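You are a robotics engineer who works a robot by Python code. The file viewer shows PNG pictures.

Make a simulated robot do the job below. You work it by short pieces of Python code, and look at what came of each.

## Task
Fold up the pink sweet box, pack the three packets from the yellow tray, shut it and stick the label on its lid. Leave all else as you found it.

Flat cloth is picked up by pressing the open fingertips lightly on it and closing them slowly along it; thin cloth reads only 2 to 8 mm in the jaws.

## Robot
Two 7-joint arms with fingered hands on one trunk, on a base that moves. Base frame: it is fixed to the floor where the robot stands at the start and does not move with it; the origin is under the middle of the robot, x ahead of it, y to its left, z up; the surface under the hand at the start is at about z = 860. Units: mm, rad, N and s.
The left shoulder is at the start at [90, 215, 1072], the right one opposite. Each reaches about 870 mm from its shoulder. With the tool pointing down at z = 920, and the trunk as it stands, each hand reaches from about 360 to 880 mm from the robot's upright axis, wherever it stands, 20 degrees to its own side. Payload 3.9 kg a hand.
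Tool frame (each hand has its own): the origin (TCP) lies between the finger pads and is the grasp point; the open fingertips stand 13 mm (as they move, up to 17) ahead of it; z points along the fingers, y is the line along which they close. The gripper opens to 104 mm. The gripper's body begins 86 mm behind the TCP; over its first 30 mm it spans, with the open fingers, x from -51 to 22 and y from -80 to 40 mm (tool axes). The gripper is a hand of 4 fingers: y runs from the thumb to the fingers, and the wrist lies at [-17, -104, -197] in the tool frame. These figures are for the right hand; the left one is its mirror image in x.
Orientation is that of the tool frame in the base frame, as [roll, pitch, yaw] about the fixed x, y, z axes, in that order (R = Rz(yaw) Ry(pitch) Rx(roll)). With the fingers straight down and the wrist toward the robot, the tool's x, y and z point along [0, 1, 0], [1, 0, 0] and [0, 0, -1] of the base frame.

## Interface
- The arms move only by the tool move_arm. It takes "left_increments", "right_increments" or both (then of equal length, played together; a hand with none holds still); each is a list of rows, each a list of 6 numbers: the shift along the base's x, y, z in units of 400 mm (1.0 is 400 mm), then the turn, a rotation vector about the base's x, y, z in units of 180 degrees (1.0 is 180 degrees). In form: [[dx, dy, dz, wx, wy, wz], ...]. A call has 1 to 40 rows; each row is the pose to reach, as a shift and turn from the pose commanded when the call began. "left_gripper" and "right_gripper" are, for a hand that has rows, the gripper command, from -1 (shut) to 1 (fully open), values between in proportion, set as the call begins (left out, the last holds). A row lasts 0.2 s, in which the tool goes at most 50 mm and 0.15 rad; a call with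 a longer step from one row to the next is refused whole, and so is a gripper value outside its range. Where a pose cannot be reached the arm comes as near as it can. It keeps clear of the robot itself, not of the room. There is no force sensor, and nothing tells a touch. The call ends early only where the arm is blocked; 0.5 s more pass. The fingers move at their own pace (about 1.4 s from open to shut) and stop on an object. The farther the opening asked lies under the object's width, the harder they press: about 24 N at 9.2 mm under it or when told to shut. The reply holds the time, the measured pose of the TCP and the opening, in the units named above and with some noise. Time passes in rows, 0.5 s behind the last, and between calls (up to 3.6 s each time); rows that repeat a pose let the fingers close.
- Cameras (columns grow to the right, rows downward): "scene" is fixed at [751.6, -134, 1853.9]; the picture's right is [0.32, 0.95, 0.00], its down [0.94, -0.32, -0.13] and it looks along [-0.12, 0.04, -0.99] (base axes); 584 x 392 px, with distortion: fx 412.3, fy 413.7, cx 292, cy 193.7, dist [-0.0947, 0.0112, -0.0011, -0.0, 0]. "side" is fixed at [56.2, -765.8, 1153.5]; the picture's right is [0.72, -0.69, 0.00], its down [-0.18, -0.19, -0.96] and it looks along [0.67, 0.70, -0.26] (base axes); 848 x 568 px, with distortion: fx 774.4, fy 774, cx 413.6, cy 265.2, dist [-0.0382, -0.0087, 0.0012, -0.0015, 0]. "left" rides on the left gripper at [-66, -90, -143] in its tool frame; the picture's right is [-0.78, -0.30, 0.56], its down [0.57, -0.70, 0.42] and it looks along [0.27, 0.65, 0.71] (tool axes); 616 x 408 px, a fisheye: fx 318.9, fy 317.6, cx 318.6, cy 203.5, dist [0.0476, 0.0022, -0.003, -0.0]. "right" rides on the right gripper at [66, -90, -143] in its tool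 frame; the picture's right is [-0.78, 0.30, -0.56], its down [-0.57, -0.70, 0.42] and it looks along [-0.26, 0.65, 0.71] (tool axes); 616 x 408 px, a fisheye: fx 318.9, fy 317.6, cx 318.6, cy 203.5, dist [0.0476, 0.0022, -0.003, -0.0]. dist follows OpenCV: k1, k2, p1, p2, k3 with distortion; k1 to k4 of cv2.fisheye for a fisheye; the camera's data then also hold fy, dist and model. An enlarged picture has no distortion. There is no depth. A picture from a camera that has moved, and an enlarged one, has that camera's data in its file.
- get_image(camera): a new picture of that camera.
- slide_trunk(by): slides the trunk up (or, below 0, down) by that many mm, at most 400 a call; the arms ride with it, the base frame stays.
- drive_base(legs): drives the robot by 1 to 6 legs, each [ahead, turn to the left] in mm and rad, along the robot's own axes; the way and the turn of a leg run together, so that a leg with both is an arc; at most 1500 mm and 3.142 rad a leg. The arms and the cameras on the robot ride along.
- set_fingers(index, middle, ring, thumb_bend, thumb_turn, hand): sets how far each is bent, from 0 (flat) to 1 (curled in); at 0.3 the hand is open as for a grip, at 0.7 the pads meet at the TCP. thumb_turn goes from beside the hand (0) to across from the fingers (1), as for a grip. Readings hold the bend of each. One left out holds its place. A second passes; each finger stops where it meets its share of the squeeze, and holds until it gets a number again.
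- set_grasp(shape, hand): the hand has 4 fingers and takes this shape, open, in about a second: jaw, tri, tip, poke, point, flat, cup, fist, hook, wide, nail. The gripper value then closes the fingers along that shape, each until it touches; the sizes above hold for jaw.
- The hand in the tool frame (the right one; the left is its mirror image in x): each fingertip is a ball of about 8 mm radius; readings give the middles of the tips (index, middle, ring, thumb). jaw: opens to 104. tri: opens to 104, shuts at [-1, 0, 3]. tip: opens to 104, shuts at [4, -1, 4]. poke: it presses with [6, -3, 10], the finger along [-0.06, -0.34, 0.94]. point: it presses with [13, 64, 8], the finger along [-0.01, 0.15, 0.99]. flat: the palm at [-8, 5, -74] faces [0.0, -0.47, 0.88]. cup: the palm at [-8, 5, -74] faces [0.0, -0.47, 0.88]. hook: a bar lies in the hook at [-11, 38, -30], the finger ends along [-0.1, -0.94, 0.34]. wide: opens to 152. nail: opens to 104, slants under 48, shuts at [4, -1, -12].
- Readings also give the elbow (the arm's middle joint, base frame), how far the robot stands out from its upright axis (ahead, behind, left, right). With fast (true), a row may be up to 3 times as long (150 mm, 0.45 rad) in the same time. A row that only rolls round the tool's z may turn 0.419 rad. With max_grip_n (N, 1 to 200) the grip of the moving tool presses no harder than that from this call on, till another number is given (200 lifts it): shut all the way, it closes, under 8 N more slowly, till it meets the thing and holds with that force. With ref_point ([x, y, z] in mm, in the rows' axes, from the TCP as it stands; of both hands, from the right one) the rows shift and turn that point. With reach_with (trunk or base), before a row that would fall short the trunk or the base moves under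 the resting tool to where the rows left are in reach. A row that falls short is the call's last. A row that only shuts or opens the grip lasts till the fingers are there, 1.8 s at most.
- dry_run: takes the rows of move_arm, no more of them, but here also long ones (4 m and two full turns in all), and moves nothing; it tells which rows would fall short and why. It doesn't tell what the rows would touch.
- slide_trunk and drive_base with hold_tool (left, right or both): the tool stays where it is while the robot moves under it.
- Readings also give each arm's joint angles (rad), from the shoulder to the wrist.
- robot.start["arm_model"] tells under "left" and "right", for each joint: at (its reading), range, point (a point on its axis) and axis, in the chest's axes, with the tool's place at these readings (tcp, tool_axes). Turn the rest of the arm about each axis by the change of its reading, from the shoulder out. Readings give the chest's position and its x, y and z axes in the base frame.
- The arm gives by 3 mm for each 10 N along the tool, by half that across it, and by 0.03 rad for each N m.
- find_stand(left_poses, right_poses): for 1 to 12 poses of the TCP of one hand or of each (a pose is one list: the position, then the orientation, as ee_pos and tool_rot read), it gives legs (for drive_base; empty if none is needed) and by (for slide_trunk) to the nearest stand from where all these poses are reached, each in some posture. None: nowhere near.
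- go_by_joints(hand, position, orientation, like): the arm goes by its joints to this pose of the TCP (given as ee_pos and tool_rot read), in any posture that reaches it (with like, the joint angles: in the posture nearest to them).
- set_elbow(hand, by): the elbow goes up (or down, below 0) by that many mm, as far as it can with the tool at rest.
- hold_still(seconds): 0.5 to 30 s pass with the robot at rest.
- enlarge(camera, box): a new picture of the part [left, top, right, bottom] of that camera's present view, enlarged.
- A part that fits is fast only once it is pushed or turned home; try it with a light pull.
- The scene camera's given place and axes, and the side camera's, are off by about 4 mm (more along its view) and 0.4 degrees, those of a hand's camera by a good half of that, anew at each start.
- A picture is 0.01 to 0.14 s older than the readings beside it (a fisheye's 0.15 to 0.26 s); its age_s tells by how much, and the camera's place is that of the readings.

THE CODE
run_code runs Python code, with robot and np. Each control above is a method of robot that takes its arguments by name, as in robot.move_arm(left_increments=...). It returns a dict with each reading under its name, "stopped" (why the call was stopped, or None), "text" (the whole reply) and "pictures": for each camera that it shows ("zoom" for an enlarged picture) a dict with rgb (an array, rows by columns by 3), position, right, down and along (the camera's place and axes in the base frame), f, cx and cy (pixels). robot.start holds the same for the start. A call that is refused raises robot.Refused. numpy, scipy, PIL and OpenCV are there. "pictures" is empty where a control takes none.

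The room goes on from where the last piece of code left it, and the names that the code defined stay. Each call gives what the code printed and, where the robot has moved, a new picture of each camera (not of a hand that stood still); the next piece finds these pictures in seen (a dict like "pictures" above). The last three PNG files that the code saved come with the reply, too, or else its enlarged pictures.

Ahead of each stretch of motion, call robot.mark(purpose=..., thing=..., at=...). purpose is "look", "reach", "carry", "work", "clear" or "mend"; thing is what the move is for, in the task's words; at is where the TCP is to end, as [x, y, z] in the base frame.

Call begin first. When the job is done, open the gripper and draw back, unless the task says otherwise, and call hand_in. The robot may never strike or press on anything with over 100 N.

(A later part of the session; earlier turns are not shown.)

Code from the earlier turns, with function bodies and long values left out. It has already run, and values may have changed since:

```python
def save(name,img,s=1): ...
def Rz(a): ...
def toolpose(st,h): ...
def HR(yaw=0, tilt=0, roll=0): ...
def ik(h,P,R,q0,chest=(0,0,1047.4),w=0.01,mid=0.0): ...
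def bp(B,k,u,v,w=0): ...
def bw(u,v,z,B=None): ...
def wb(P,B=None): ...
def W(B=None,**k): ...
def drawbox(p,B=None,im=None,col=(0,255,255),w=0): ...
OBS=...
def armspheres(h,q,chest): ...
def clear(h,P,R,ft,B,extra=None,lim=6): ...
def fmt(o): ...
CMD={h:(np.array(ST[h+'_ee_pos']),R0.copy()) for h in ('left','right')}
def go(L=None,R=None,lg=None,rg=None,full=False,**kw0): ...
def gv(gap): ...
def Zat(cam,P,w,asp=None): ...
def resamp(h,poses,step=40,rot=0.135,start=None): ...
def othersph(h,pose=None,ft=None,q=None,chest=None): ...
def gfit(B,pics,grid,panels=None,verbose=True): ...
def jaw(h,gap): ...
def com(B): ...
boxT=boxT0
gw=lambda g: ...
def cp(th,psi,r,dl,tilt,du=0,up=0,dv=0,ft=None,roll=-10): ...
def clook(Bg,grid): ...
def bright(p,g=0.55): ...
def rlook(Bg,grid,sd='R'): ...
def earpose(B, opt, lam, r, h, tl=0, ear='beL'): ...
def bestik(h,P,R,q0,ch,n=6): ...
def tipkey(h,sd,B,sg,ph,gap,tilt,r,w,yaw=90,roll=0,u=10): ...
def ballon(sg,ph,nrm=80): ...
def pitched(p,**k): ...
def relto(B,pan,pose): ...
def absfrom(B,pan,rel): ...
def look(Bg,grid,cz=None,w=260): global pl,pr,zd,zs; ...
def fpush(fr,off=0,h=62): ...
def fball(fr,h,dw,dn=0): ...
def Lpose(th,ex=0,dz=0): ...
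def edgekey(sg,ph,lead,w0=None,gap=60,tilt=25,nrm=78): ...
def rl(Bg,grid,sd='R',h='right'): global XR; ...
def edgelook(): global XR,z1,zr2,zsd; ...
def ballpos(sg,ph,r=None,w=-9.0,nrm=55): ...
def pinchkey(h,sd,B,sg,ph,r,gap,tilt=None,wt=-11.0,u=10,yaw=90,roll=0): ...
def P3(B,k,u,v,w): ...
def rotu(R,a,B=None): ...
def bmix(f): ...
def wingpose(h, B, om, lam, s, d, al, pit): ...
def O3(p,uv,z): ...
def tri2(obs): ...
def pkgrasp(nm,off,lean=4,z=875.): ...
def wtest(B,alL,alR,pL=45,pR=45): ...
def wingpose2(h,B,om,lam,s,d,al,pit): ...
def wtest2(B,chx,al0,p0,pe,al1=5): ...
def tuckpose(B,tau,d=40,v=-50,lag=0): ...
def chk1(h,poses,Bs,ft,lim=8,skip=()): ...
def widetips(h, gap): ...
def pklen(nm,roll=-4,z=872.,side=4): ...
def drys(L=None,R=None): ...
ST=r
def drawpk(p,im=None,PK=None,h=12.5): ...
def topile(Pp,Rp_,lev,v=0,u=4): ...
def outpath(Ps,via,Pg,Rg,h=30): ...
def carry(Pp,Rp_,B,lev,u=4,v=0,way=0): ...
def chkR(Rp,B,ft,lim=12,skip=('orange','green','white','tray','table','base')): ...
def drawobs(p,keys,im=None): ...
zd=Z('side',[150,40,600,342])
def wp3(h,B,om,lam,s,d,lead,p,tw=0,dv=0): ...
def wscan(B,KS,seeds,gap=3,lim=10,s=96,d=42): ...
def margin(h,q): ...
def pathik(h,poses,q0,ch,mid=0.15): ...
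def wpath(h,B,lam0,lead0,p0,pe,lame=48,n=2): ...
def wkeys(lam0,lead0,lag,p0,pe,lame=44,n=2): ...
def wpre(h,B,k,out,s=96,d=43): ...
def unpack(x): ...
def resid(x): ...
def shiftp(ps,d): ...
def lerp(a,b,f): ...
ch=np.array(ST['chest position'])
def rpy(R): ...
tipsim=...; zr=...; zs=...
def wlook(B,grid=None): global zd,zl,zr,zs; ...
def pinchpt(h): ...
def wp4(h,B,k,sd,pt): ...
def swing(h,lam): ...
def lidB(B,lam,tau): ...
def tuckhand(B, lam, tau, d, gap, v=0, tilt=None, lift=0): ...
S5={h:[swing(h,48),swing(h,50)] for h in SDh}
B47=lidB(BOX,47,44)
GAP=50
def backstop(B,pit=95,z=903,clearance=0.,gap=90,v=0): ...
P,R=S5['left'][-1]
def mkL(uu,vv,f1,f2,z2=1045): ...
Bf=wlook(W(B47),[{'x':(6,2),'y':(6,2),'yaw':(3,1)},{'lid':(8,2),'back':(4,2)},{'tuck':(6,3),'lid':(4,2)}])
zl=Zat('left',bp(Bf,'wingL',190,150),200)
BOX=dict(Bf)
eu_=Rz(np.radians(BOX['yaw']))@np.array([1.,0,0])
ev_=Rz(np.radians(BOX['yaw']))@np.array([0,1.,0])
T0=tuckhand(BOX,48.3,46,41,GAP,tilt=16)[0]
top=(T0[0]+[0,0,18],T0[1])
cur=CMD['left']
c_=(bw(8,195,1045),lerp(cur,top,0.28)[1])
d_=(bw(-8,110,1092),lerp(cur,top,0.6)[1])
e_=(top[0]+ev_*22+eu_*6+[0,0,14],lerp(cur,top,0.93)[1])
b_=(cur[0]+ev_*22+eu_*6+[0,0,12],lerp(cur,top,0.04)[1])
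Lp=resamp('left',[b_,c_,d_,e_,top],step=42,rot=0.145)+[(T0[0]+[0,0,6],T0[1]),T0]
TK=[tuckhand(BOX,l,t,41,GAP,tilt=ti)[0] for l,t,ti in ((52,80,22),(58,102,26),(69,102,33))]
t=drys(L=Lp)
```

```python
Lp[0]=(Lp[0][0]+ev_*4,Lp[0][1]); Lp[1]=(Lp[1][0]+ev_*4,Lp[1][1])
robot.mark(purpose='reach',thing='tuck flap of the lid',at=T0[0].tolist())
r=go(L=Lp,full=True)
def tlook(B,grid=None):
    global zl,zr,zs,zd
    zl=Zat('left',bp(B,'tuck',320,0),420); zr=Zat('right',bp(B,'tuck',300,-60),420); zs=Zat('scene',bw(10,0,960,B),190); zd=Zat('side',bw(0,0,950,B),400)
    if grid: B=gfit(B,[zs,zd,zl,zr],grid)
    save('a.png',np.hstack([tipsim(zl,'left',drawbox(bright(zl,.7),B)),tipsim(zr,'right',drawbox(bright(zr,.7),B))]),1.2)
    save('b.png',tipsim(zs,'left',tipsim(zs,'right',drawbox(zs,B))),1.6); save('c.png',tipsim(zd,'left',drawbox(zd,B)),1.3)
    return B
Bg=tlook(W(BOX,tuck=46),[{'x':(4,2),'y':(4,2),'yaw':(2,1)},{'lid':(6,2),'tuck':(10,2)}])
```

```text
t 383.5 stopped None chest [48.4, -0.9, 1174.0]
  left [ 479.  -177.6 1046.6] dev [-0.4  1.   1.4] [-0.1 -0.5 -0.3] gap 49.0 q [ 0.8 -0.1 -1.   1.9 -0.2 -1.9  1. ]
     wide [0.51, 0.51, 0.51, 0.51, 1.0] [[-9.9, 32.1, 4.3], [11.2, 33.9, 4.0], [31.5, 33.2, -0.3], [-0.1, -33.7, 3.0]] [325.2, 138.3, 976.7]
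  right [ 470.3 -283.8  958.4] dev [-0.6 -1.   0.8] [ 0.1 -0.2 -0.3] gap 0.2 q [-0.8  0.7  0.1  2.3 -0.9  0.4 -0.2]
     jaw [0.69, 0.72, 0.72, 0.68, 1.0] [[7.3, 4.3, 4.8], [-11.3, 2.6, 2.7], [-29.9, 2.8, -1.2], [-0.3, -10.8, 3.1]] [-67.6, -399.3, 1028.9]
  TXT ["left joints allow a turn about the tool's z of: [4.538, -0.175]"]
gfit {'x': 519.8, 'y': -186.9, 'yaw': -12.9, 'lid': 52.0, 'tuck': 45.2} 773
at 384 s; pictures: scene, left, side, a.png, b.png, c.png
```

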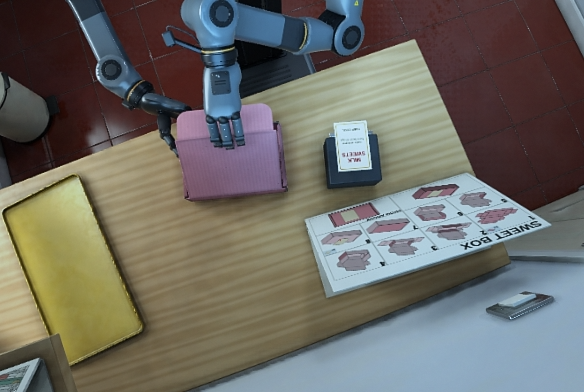

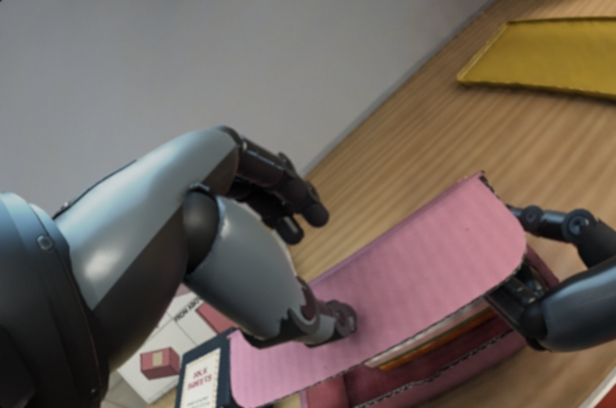

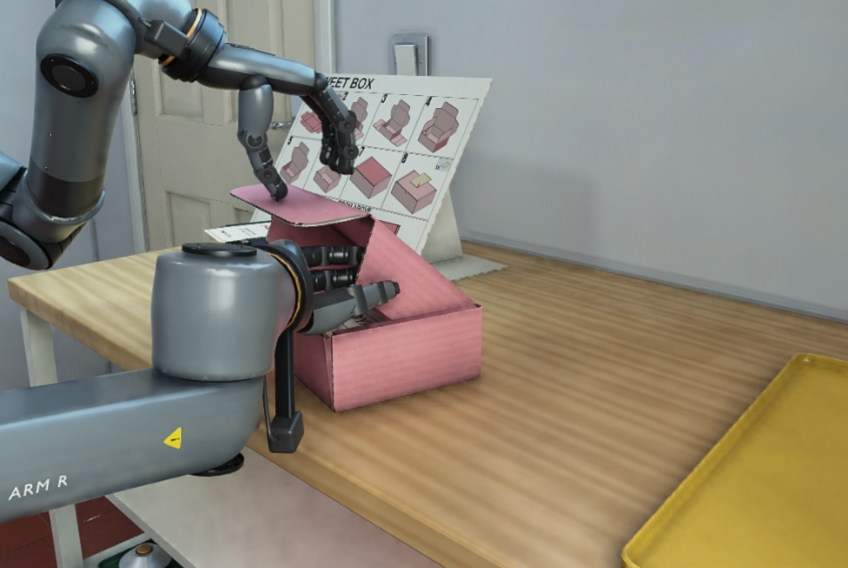

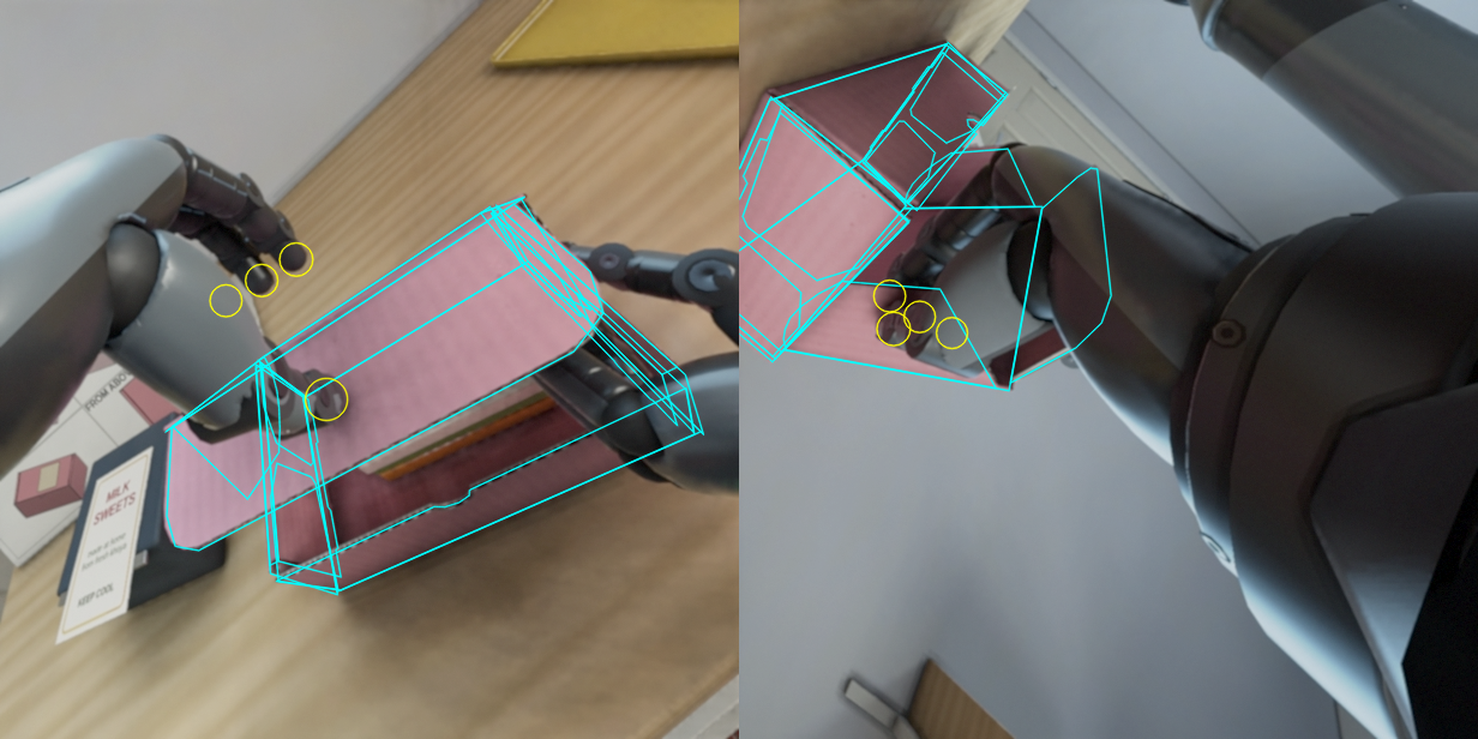

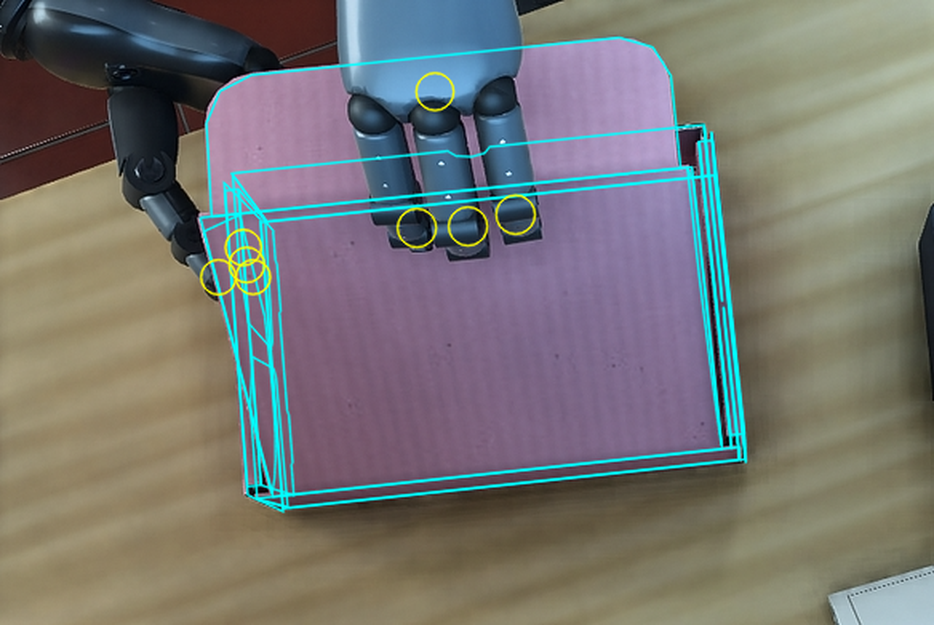

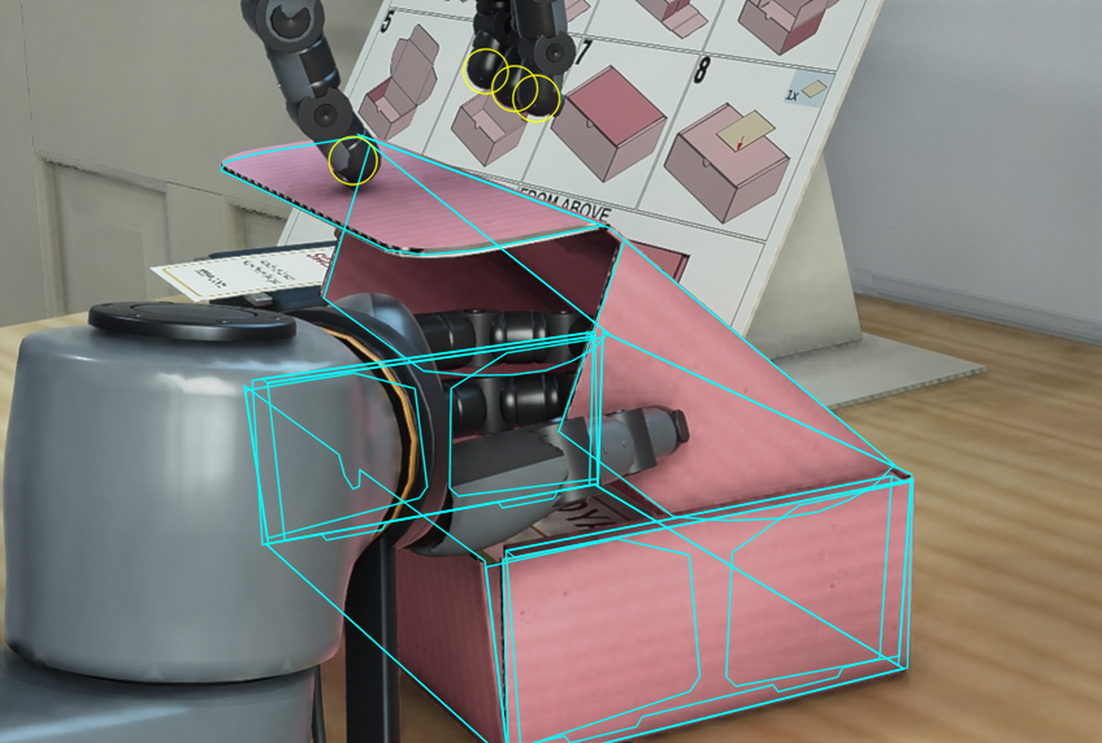

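```python
BOX=dict(Bg); GR=60
def backstop(B,pit=101,z=914,clearance=1.,gap=GR,v=0,dy=-8):
    ft=jaw('right',gap); R=HR(B['yaw']+90+dy,0,pit-90); X=bw(100,v,z,B)
    for i in range(3):
        o,S,Nn=clear('right',X,R,ft,B,None,60); w={k:v_ for k,v_ in o.items() if k[1] in ('back','lid')}
        X=X-eu_*(min(w.values())-clearance)
    o,S,Nn=clear('right',X,R,ft,B,None,6)
    return (X,R),o
BS,o=backstop(BOX); print(BS[0].round(0),BS[1][:,2].round(2),fmt(o))
P,R=CMD['right']
def mkR(v1,u2,v2,f2,z2=975):
    a=(P-eu_*36-ev_*8+[0,0,8],R); b=(P-eu_*40-ev_*72+[0,0,16],R); b2=(P-eu_*20-ev_*v1+[0,0,18],lerp((P,R),BS,0.08)[1])
    c_=(bw(u2,-v2,z2),lerp((P,R),BS,f2)[1]); d_=(bw(128,-120,945),lerp((P,R),BS,0.8)[1]); e_=(BS[0]+eu_*20-ev_*25+[0,0,8],BS[1])
    return [(P,R)]*3+resamp('right',[a,b,b2,c_,d_,e_,(BS[0]+eu_*6,BS[1])],step=42,rot=0.145)+[BS]
Rp=mkR(105,60,205,0.42); print(len(Rp),drys(R=Rp))
chk1('right',Rp[3:],BOX,jaw('right',GR),lim=16)
```

```text
[ 612. -208.  914.] [-0.2  0.1 -1. ] thumb/lid:1 thumb/back:1 thumbtip/back:2 indextip/back:4 index/back:5 index/lid:5
20 ['every row is in reach']
0 [ 433. -285.  966.]  index/front:8 indextip/front:16 
1 [ 422. -323.  971.]  index/front:13 index/sideR:14 middletip/wingR:14 index/rimR:14 indextip/rimR:15 indextip/sideR:15 index/feR:15 index/inR:15 
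2 [ 421. -360.  974.]   
3 [ 438. -383.  976.]   
4 [ 462. -387.  975.]   
5 [ 486. -392.  975.]   
6 [ 511. -396.  975.]   
7 [ 534. -399.  974.]   
8 [ 552. -385.  968.]   
9 [ 570. -371.  962.]   
10 [ 587. -357.  956.]   
11 [ 605. -343.  949.]   
12 [ 619. -322.  942.]   
13 [ 622. -284.  933.] IK!15,0.03  
14 [ 625. -246.  924.] IK!36,0.08  
15 [ 618. -209.  914.] IK!44,0.09 thumb/lid:7 thumb/back:7 thumbtip/back:8 indextip/back:10 index/back:11 index/lid:11 thumbtip/lid:16 
16 [ 612. -208.  914.] IK!41,0.08 thumb/lid:1 thumb/back:1 thumbtip/back:2 indextip/back:4 index/back:5 index/lid:5 thumbtip/lid:12 indextip/lid:13 
q [-1.1  2.5  0.6  1.6  0.1  0.7  1.5]
at 384 s; pictures: scene, side
```

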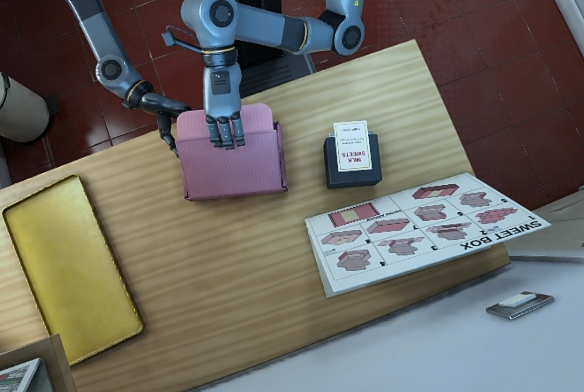

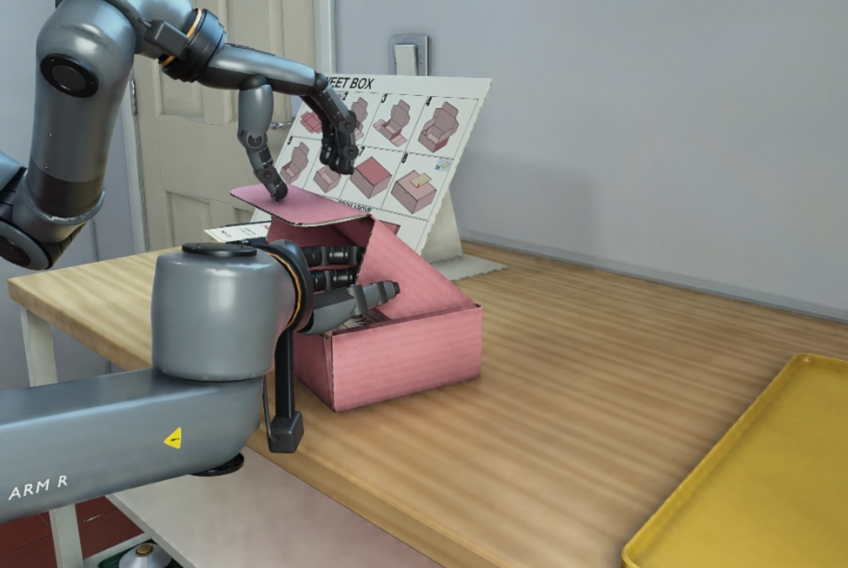

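```python
q=np.array([0.6,1.1,-0.6,1.5,-1.4,1.2,2.1]); O=othersph('left')
for p in Rp[:2:-1]:
    q,e,a,PP=ik('right',p[0],p[1],q,ch,0.02); A=armspheres('right',q,ch); o,S,Nn=clear('right',p[0],p[1],jaw('right',GR),BOX,A,25)
    d=(np.linalg.norm(S[:,None,:3]-O[None,:,:3],axis=-1)-S[:,3:4]-O[:,3]).min()
    oo={k:v for k,v in o.items() if k[0] in ('arm','cam','wrist','palm')}
    if oo or d<50 or e>2: print(p[0].round(0),round(e),fmt(oo),round(d))
Rp[-1]=(BS[0]+eu_*1.0,BS[1])
robot.mark(purpose='reach',thing='back wall of the sweet box',at=BS[0].tolist())
r=go(R=Rp,rg=gv(GR),full=True)
Bh=tlook(BOX,[{'x':(6,2),'y':(6,2),'yaw':(3,1)},{'lid':(8,2),'tuck':(10,2)},{'back':(4,2),'lid':(4,2)}])
```

```text
t 390.1 stopped None chest [48.9, -0.9, 1174.5]
  left [ 481.  -177.3 1045.3] dev [1.6 1.3 0.1] [-0.1 -0.5 -0.3] gap 49.0 q [ 0.8 -0.1 -1.   1.9 -0.2 -1.9  1. ]
     wide [0.51, 0.51, 0.51, 0.51, 1.0] [[-9.9, 32.1, 4.3], [11.2, 33.9, 4.0], [31.5, 33.2, -0.3], [-0.9, -32.6, 3.3]] [325.2, 138.3, 976.7]
  right [ 612.8 -208.4  916.6] dev [-0.2 -0.1  2.6] [-0.2  0.1 -0. ] gap 59.9 q [ 0.8  1.1 -0.8  1.3 -1.2  1.3  2.2]
     jaw [0.47, 0.47, 0.47, 0.46, 1.0] [[9.5, 37.0, 4.4], [-10.6, 37.5, 3.5], [-33.0, 38.4, 0.4], [-0.1, -38.5, 3.1]] [306.7, -441.1, 1096.6]
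  TXT ["right joints allow a turn about the tool's z of: [0.524, -1.222]"]
gfit {'x': 521.1, 'y': -186.9, 'yaw': -12.4, 'lid': 51.2, 'tuck': 43.9, 'back': 87.5} 593
at 390 s; pictures: scene, right, side, a.png, b.png, c.png
```

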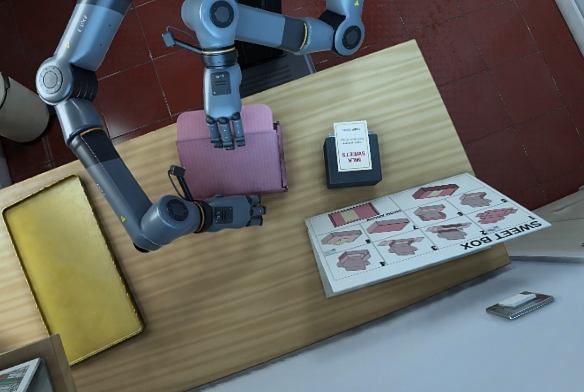

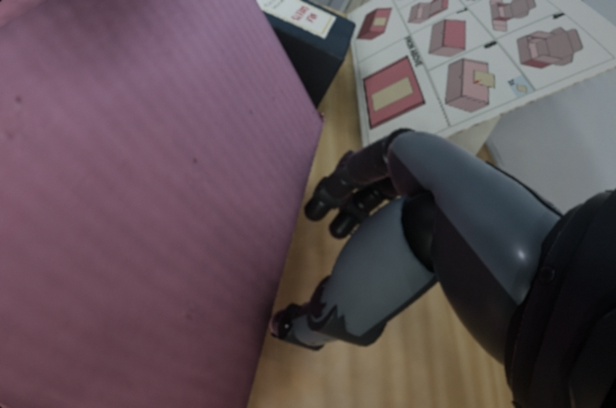

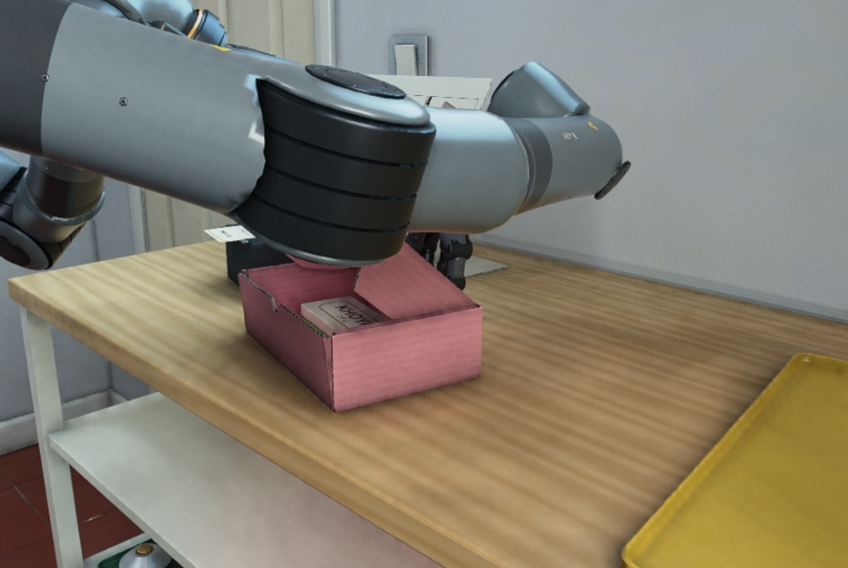

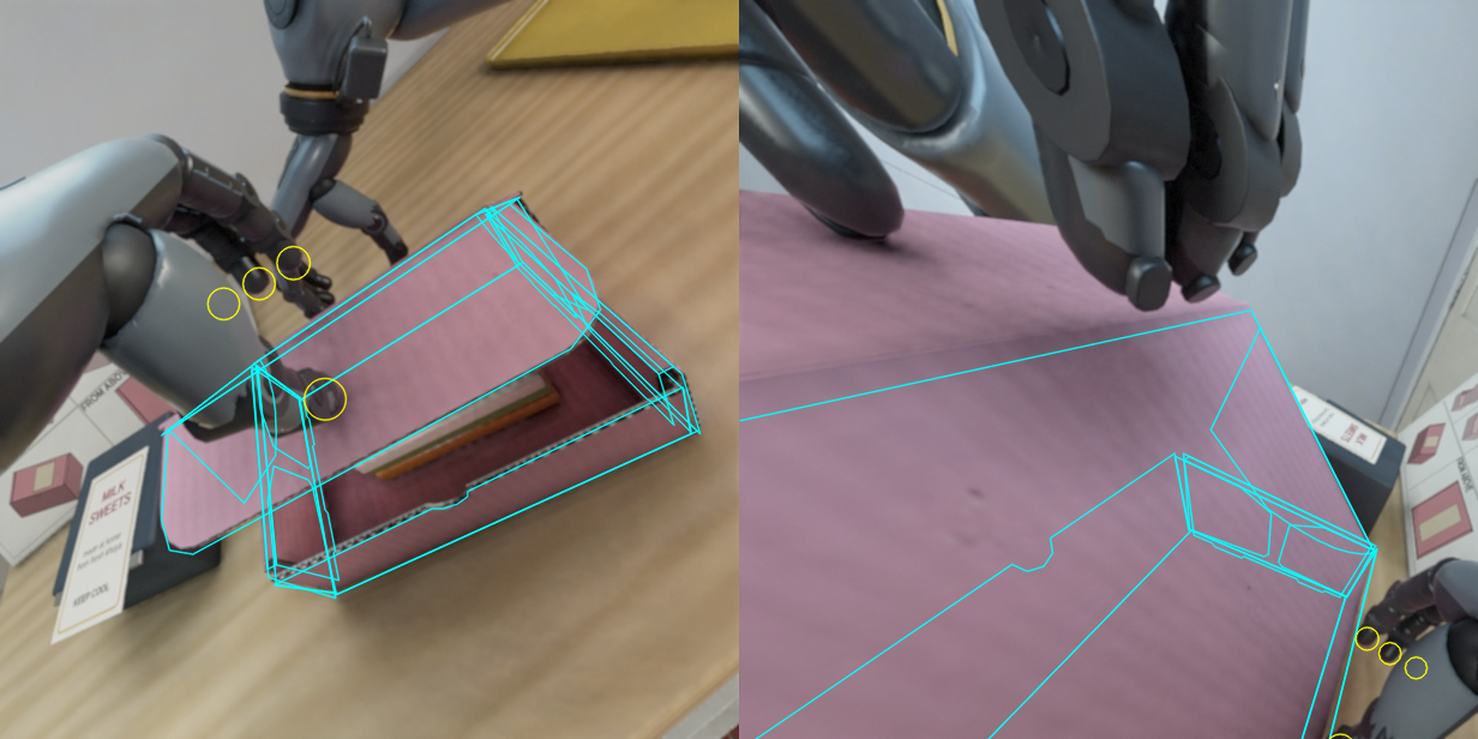

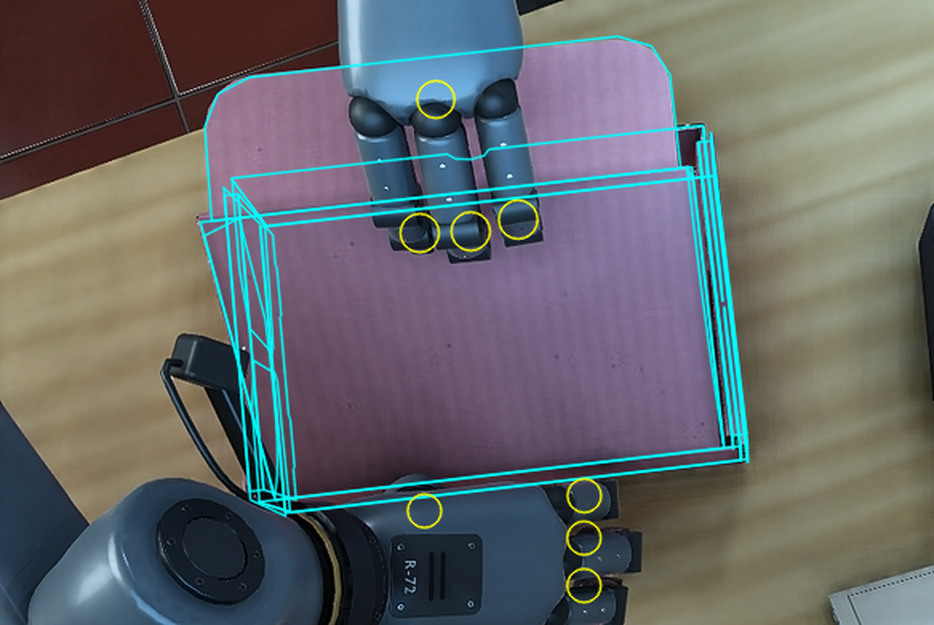

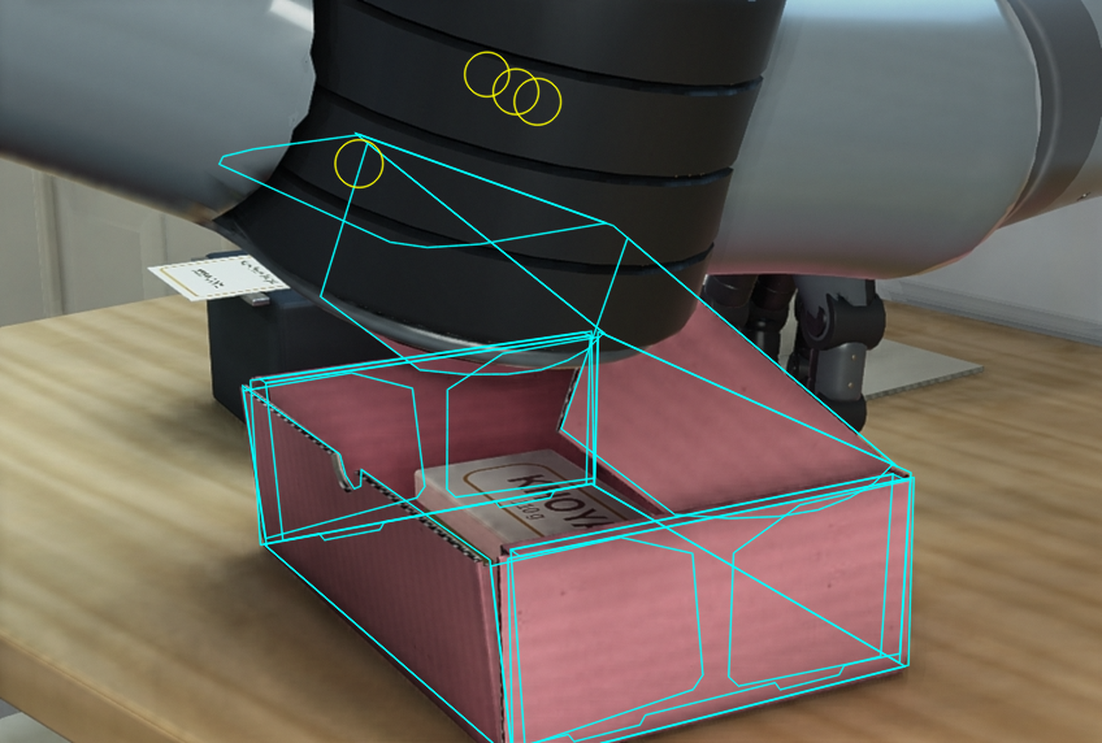

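```python
BOX=W(Bh,x=520.5,yaw=-12.7,back=87.3,lid=51.5)
Pm,Rm=toolpose(ST,'left'); Rt_,tt=boxT(BOX)['tuck']; l=(Pm+Rm@np.array(ST['left_fingertips'][3])-tt)@Rt_; print('thumb on tuck',(l-[287.5,0,0]).round(1))
KT=[(49.5,54,41),(50.5,65,40),(52,76,39),(53.5,86,38),(55.5,96,37),(57.5,102,36.3),(59.5,106,36)]
TK=[]
for lam,tau,d in KT:
    _,_,ti,s,_=tuckhand(BOX,lam,tau,d,GAP); tl=max(16+(tau-44)*0.16,ti+2.5)
    p,Bk,_,s,c=tuckhand(BOX,lam,tau,d,GAP,tilt=tl); TK.append(p); print(lam,tau,round(ti),round(tl),'s',round(s),'lift',round(c,1),p[0].round(0),'tip',wb(bp(Bk,'tuck',350,0,0)).round(0))
t=drys(L=TK); print(t)
if 'every' in t[0]:
    robot.mark(purpose='work',thing='tuck flap of the lid',at=TK[-1][0].tolist())
    r=go(L=TK,full=True)
    Bi=tlook(lidB(BOX,59,101),[{'x':(6,2),'y':(4,2),'yaw':(3,1)},{'lid':(8,2),'tuck':(12,2)},{'back':(4,2),'lid':(4,2)},{'front':(4,2)}])
    print('tip',wb(bp(Bi,'tuck',350,0,0),Bi) if wb.__code__.co_argcount>1 else wb(bp(Bi,'tuck',350,0,0)))
```

```text
thumb on tuck [39.1  0.  -9.1]
49.5 54 -5 18 s 140 lift 17.9 [ 478. -177. 1037.] tip [ -93.    0. 1010.]
50.5 65 1 19 s 134 lift 13.7 [ 478. -177. 1028.] tip [-91.   0. 995.]
52 76 7 21 s 128 lift 10.5 [ 478. -178. 1018.] tip [-86.   0. 981.]
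53.5 86 10 23 s 121 lift 8.8 [ 480. -178. 1009.] tip [-79.   0. 969.]
55.5 96 13 24 s 114 lift 8.0 [ 483. -178. 1001.] tip [-72.  -0. 957.]
57.5 102 15 25 s 110 lift 7.6 [ 484. -179.  994.] tip [-67.  -0. 950.]
59.5 106 16 26 s 106 lift 7.0 [ 484. -179.  989.] tip [-63.  -0. 943.]
['every row is in reach']
t 392.0 stopped None chest [48.5, 0.6, 1173.4]
  left [ 482.1 -177.4  991. ] dev [-2.4  1.5  2.4] [-0.3 -0.2 -0.4] gap 50.9 q [ 0.7  0.1 -1.3  2.  -0.3 -1.7  1.2]
     wide [0.51, 0.51, 0.51, 0.5, 1.0] [[-9.9, 32.1, 4.3], [11.2, 33.9, 4.0], [31.5, 33.2, -0.3], [0.1, -36.6, 2.5]] [327.1, 187.8, 963.8]
  right [ 612.9 -208.7  917.1] dev [-0.1 -0.4  3.1] [-0.1 -0.  -0.1] gap 61.3 q [ 0.8  1.1 -0.8  1.3 -1.2  1.3  2.2]
     jaw [0.47, 0.47, 0.47, 0.46, 1.0] [[10.6, 38.3, 3.8], [-10.6, 37.5, 3.5], [-33.0, 38.4, 0.4], [-1.0, -38.4, 2.4]] [305.2, -441.9, 1096.3]
  TXT ["left joints allow a turn about the tool's z of: [4.887, -0.524]"]
gfit {'x': 526.1, 'y': -189.0, 'yaw': -13.8, 'lid': 64.5, 'tuck': 86.7, 'back': 88.1, 'front': 85.1} 722
tip [-83.9   0.  943.2]
at 392 s; pictures: scene, left, side, a.png, b.png, c.png
```

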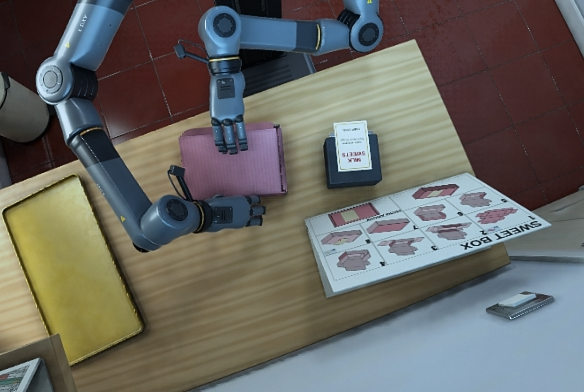

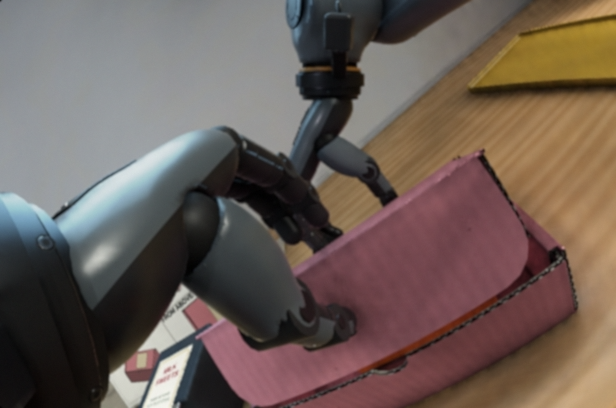

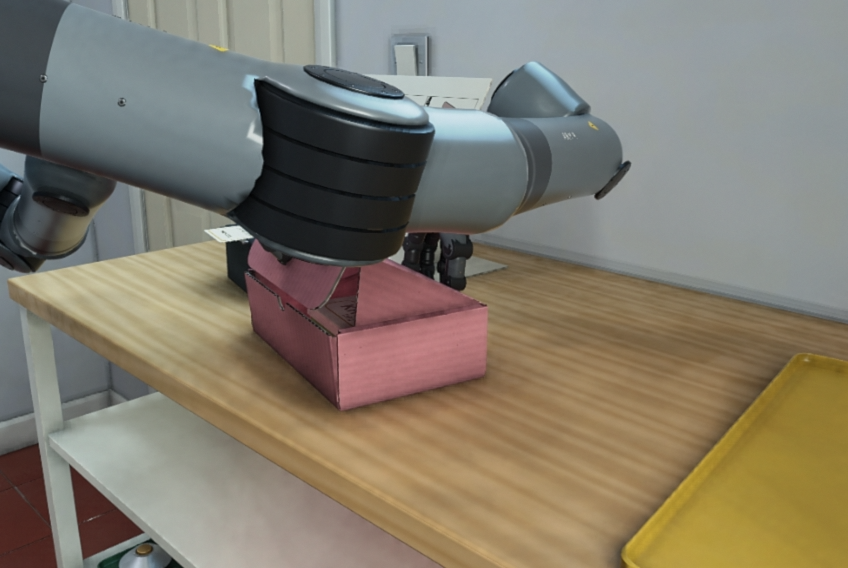

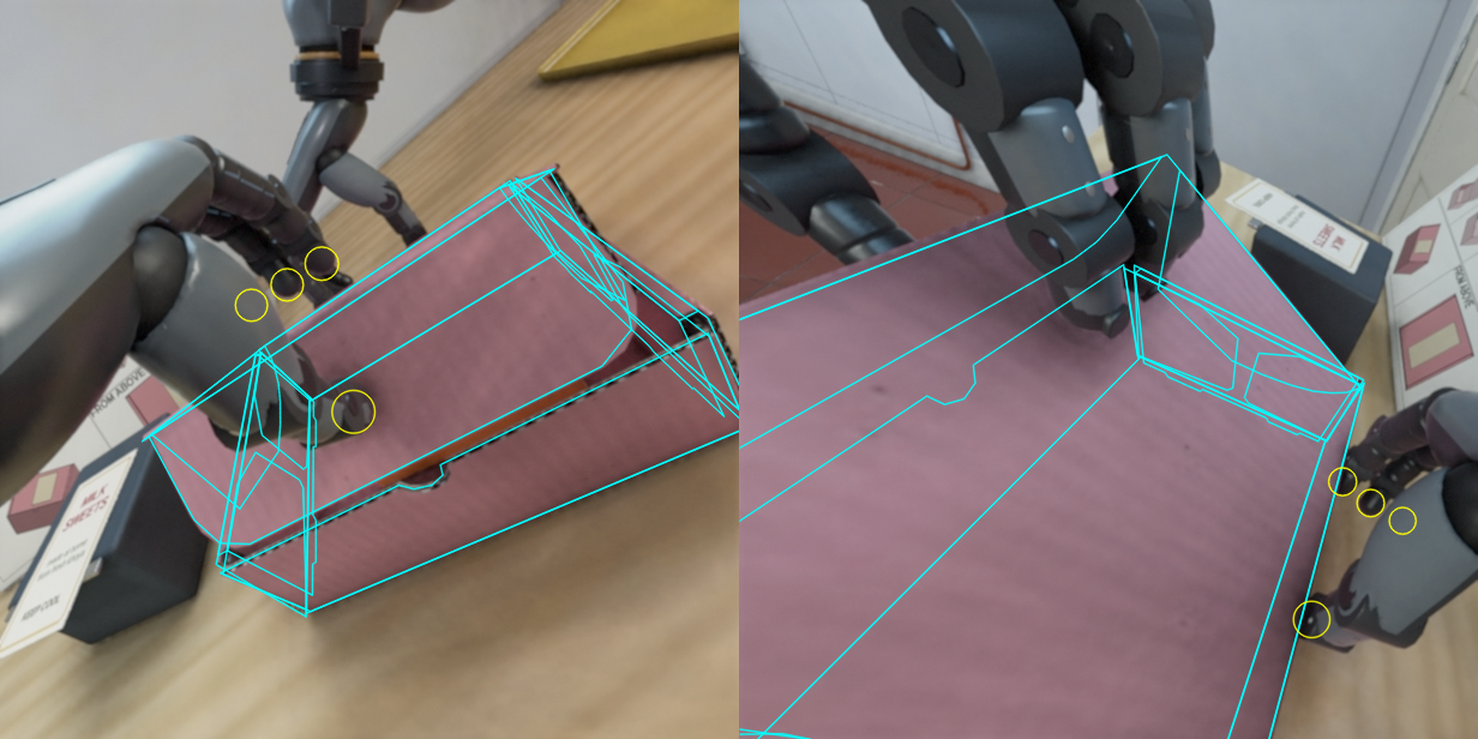

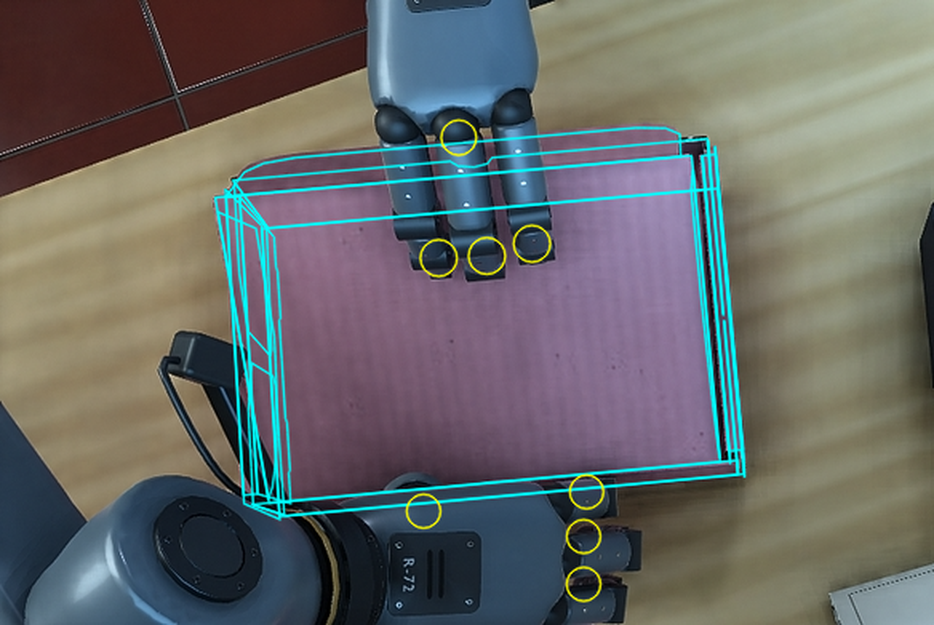

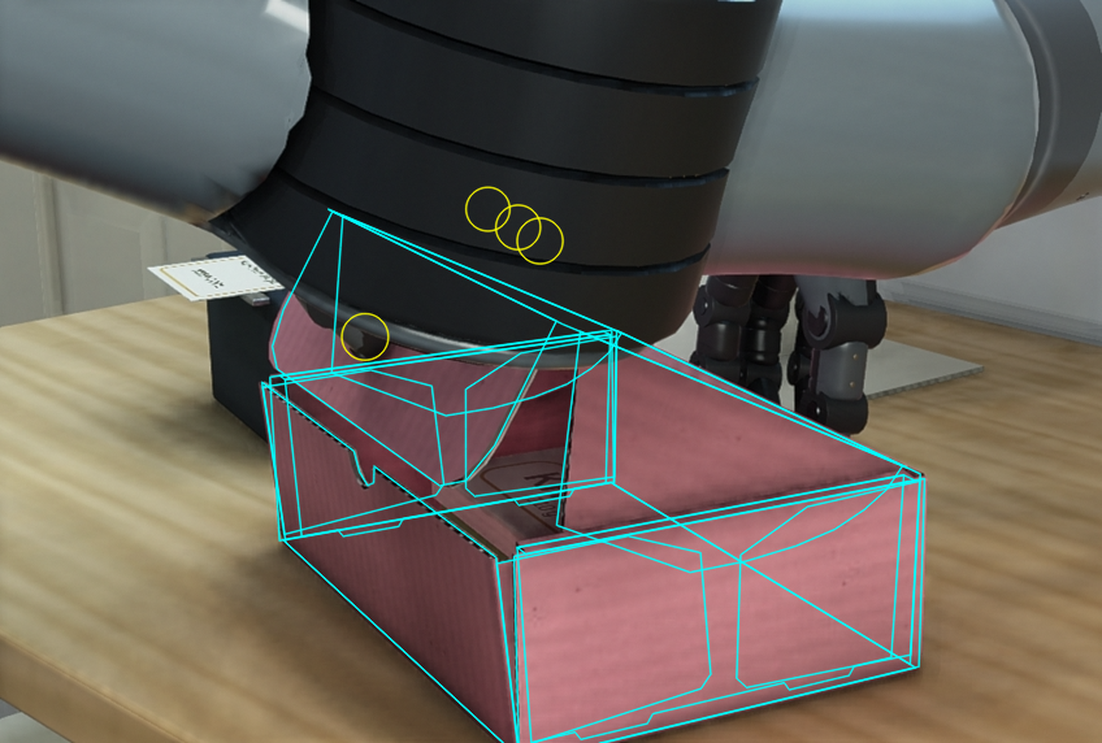

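```python
BOX=dict(Bi); eu_=Rz(np.radians(BOX['yaw']))@np.array([1.,0,0]); ev_=Rz(np.radians(BOX['yaw']))@np.array([0,1.,0])
def thumbon(B):
    Pm,Rm=toolpose(ST,'left'); Rt_,tt=boxT(B)['tuck']; X=Pm+Rm@np.array(ST['left_fingertips'][3]); l=(X-tt)@Rt_
    Rl,tl=boxT(B)['lid']; f=(Pm+np.array(ST['left_fingertips'][:3])@Rm.T-tl)@Rl
    print('thumb',(l-[287.5,0,0]).round(1),wb(X).round(1),'fingers s',(f[:,0]-143).round(0),'lift',(-f[:,2]-9.3).round(1)); return X,l
X,l=thumbon(BOX)
Xn=bp(lidB(BOX,62,102),'tuck',l[0]-2,l[1],l[2]); dX=Xn-X; print(dX@eu_,dX[2],wb(bp(lidB(BOX,62,102),'tuck',350,0,0)))
P,R=CMD['left']; mv=eu_*((dX@eu_)*1.2)+[0,0,dX[2]]
r=go(L=[(P+mv*f,R) for f in (0.4,0.8,1)],full=True)
Bj=tlook(lidB(BOX,62,100),[{'x':(4,2),'y':(4,2),'yaw':(2,1)},{'lid':(6,2),'tuck':(12,2)},{'back':(4,2),'lid':(4,2)},{'front':(4,2)}])
BOX=dict(Bj); print('tip',wb(bp(Bj,'tuck',350,0,0)),'front top',wb(bp(Bj,'front',-142,20,0))); thumbon(BOX)
```

```text
thumb [33.8  0.4 -9.3] [-77.2   0.4 972.6] fingers s [113. 113. 117.] lift [11.8 13.2 15. ]
8.247824768841005 -2.329990198799578 [-68.5   0.  938.2]
t 393.0 stopped None chest [48.8, 0.6, 1173.4]
  left [ 491.1 -181.3  988.3] dev [-3. -0.  2.] [-0.2 -0.1 -0.5] gap 49.6 q [ 0.8  0.1 -1.2  1.9 -0.3 -1.7  1.2]
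     wide [0.51, 0.51, 0.51, 0.51, 1.0] [[-9.9, 32.1, 4.3], [11.2, 33.9, 4.0], [31.5, 33.2, -0.3], [-0.4, -34.1, 2.5]] [325.5, 187.6, 966.6]
  right [ 614.6 -208.6  915.6] dev [ 1.6 -0.3  1.6] [-0.1 -0.  -0.1] gap 60.5 q [ 0.8  1.1 -0.8  1.3 -1.2  1.3  2.2]
     jaw [0.47, 0.47, 0.47, 0.47, 1.0] [[10.6, 38.3, 3.8], [-10.6, 37.5, 3.5], [-33.0, 38.4, 0.4], [-1.0, -38.4, 2.4]] [305.4, -441.7, 1097.7]
  TXT ["left joints allow a turn about the tool's z of: [4.887, -0.524]"]
gfit {'x': 527.4, 'y': -189.4, 'yaw': -13.5, 'lid': 62.2, 'tuck': 103.3, 'back': 87.8, 'front': 86.0} 654
tip [-66.5   0.  942.8] front top [-78.7  20.  929.3]
thumb [35.5 -1.2 -8.4] [-66.7  -1.2 971.1] fingers s [106. 105. 109.] lift [ 8.2  9.7 11.4]
at 393 s; pictures: scene, left, side, a.png, b.png, c.png
```

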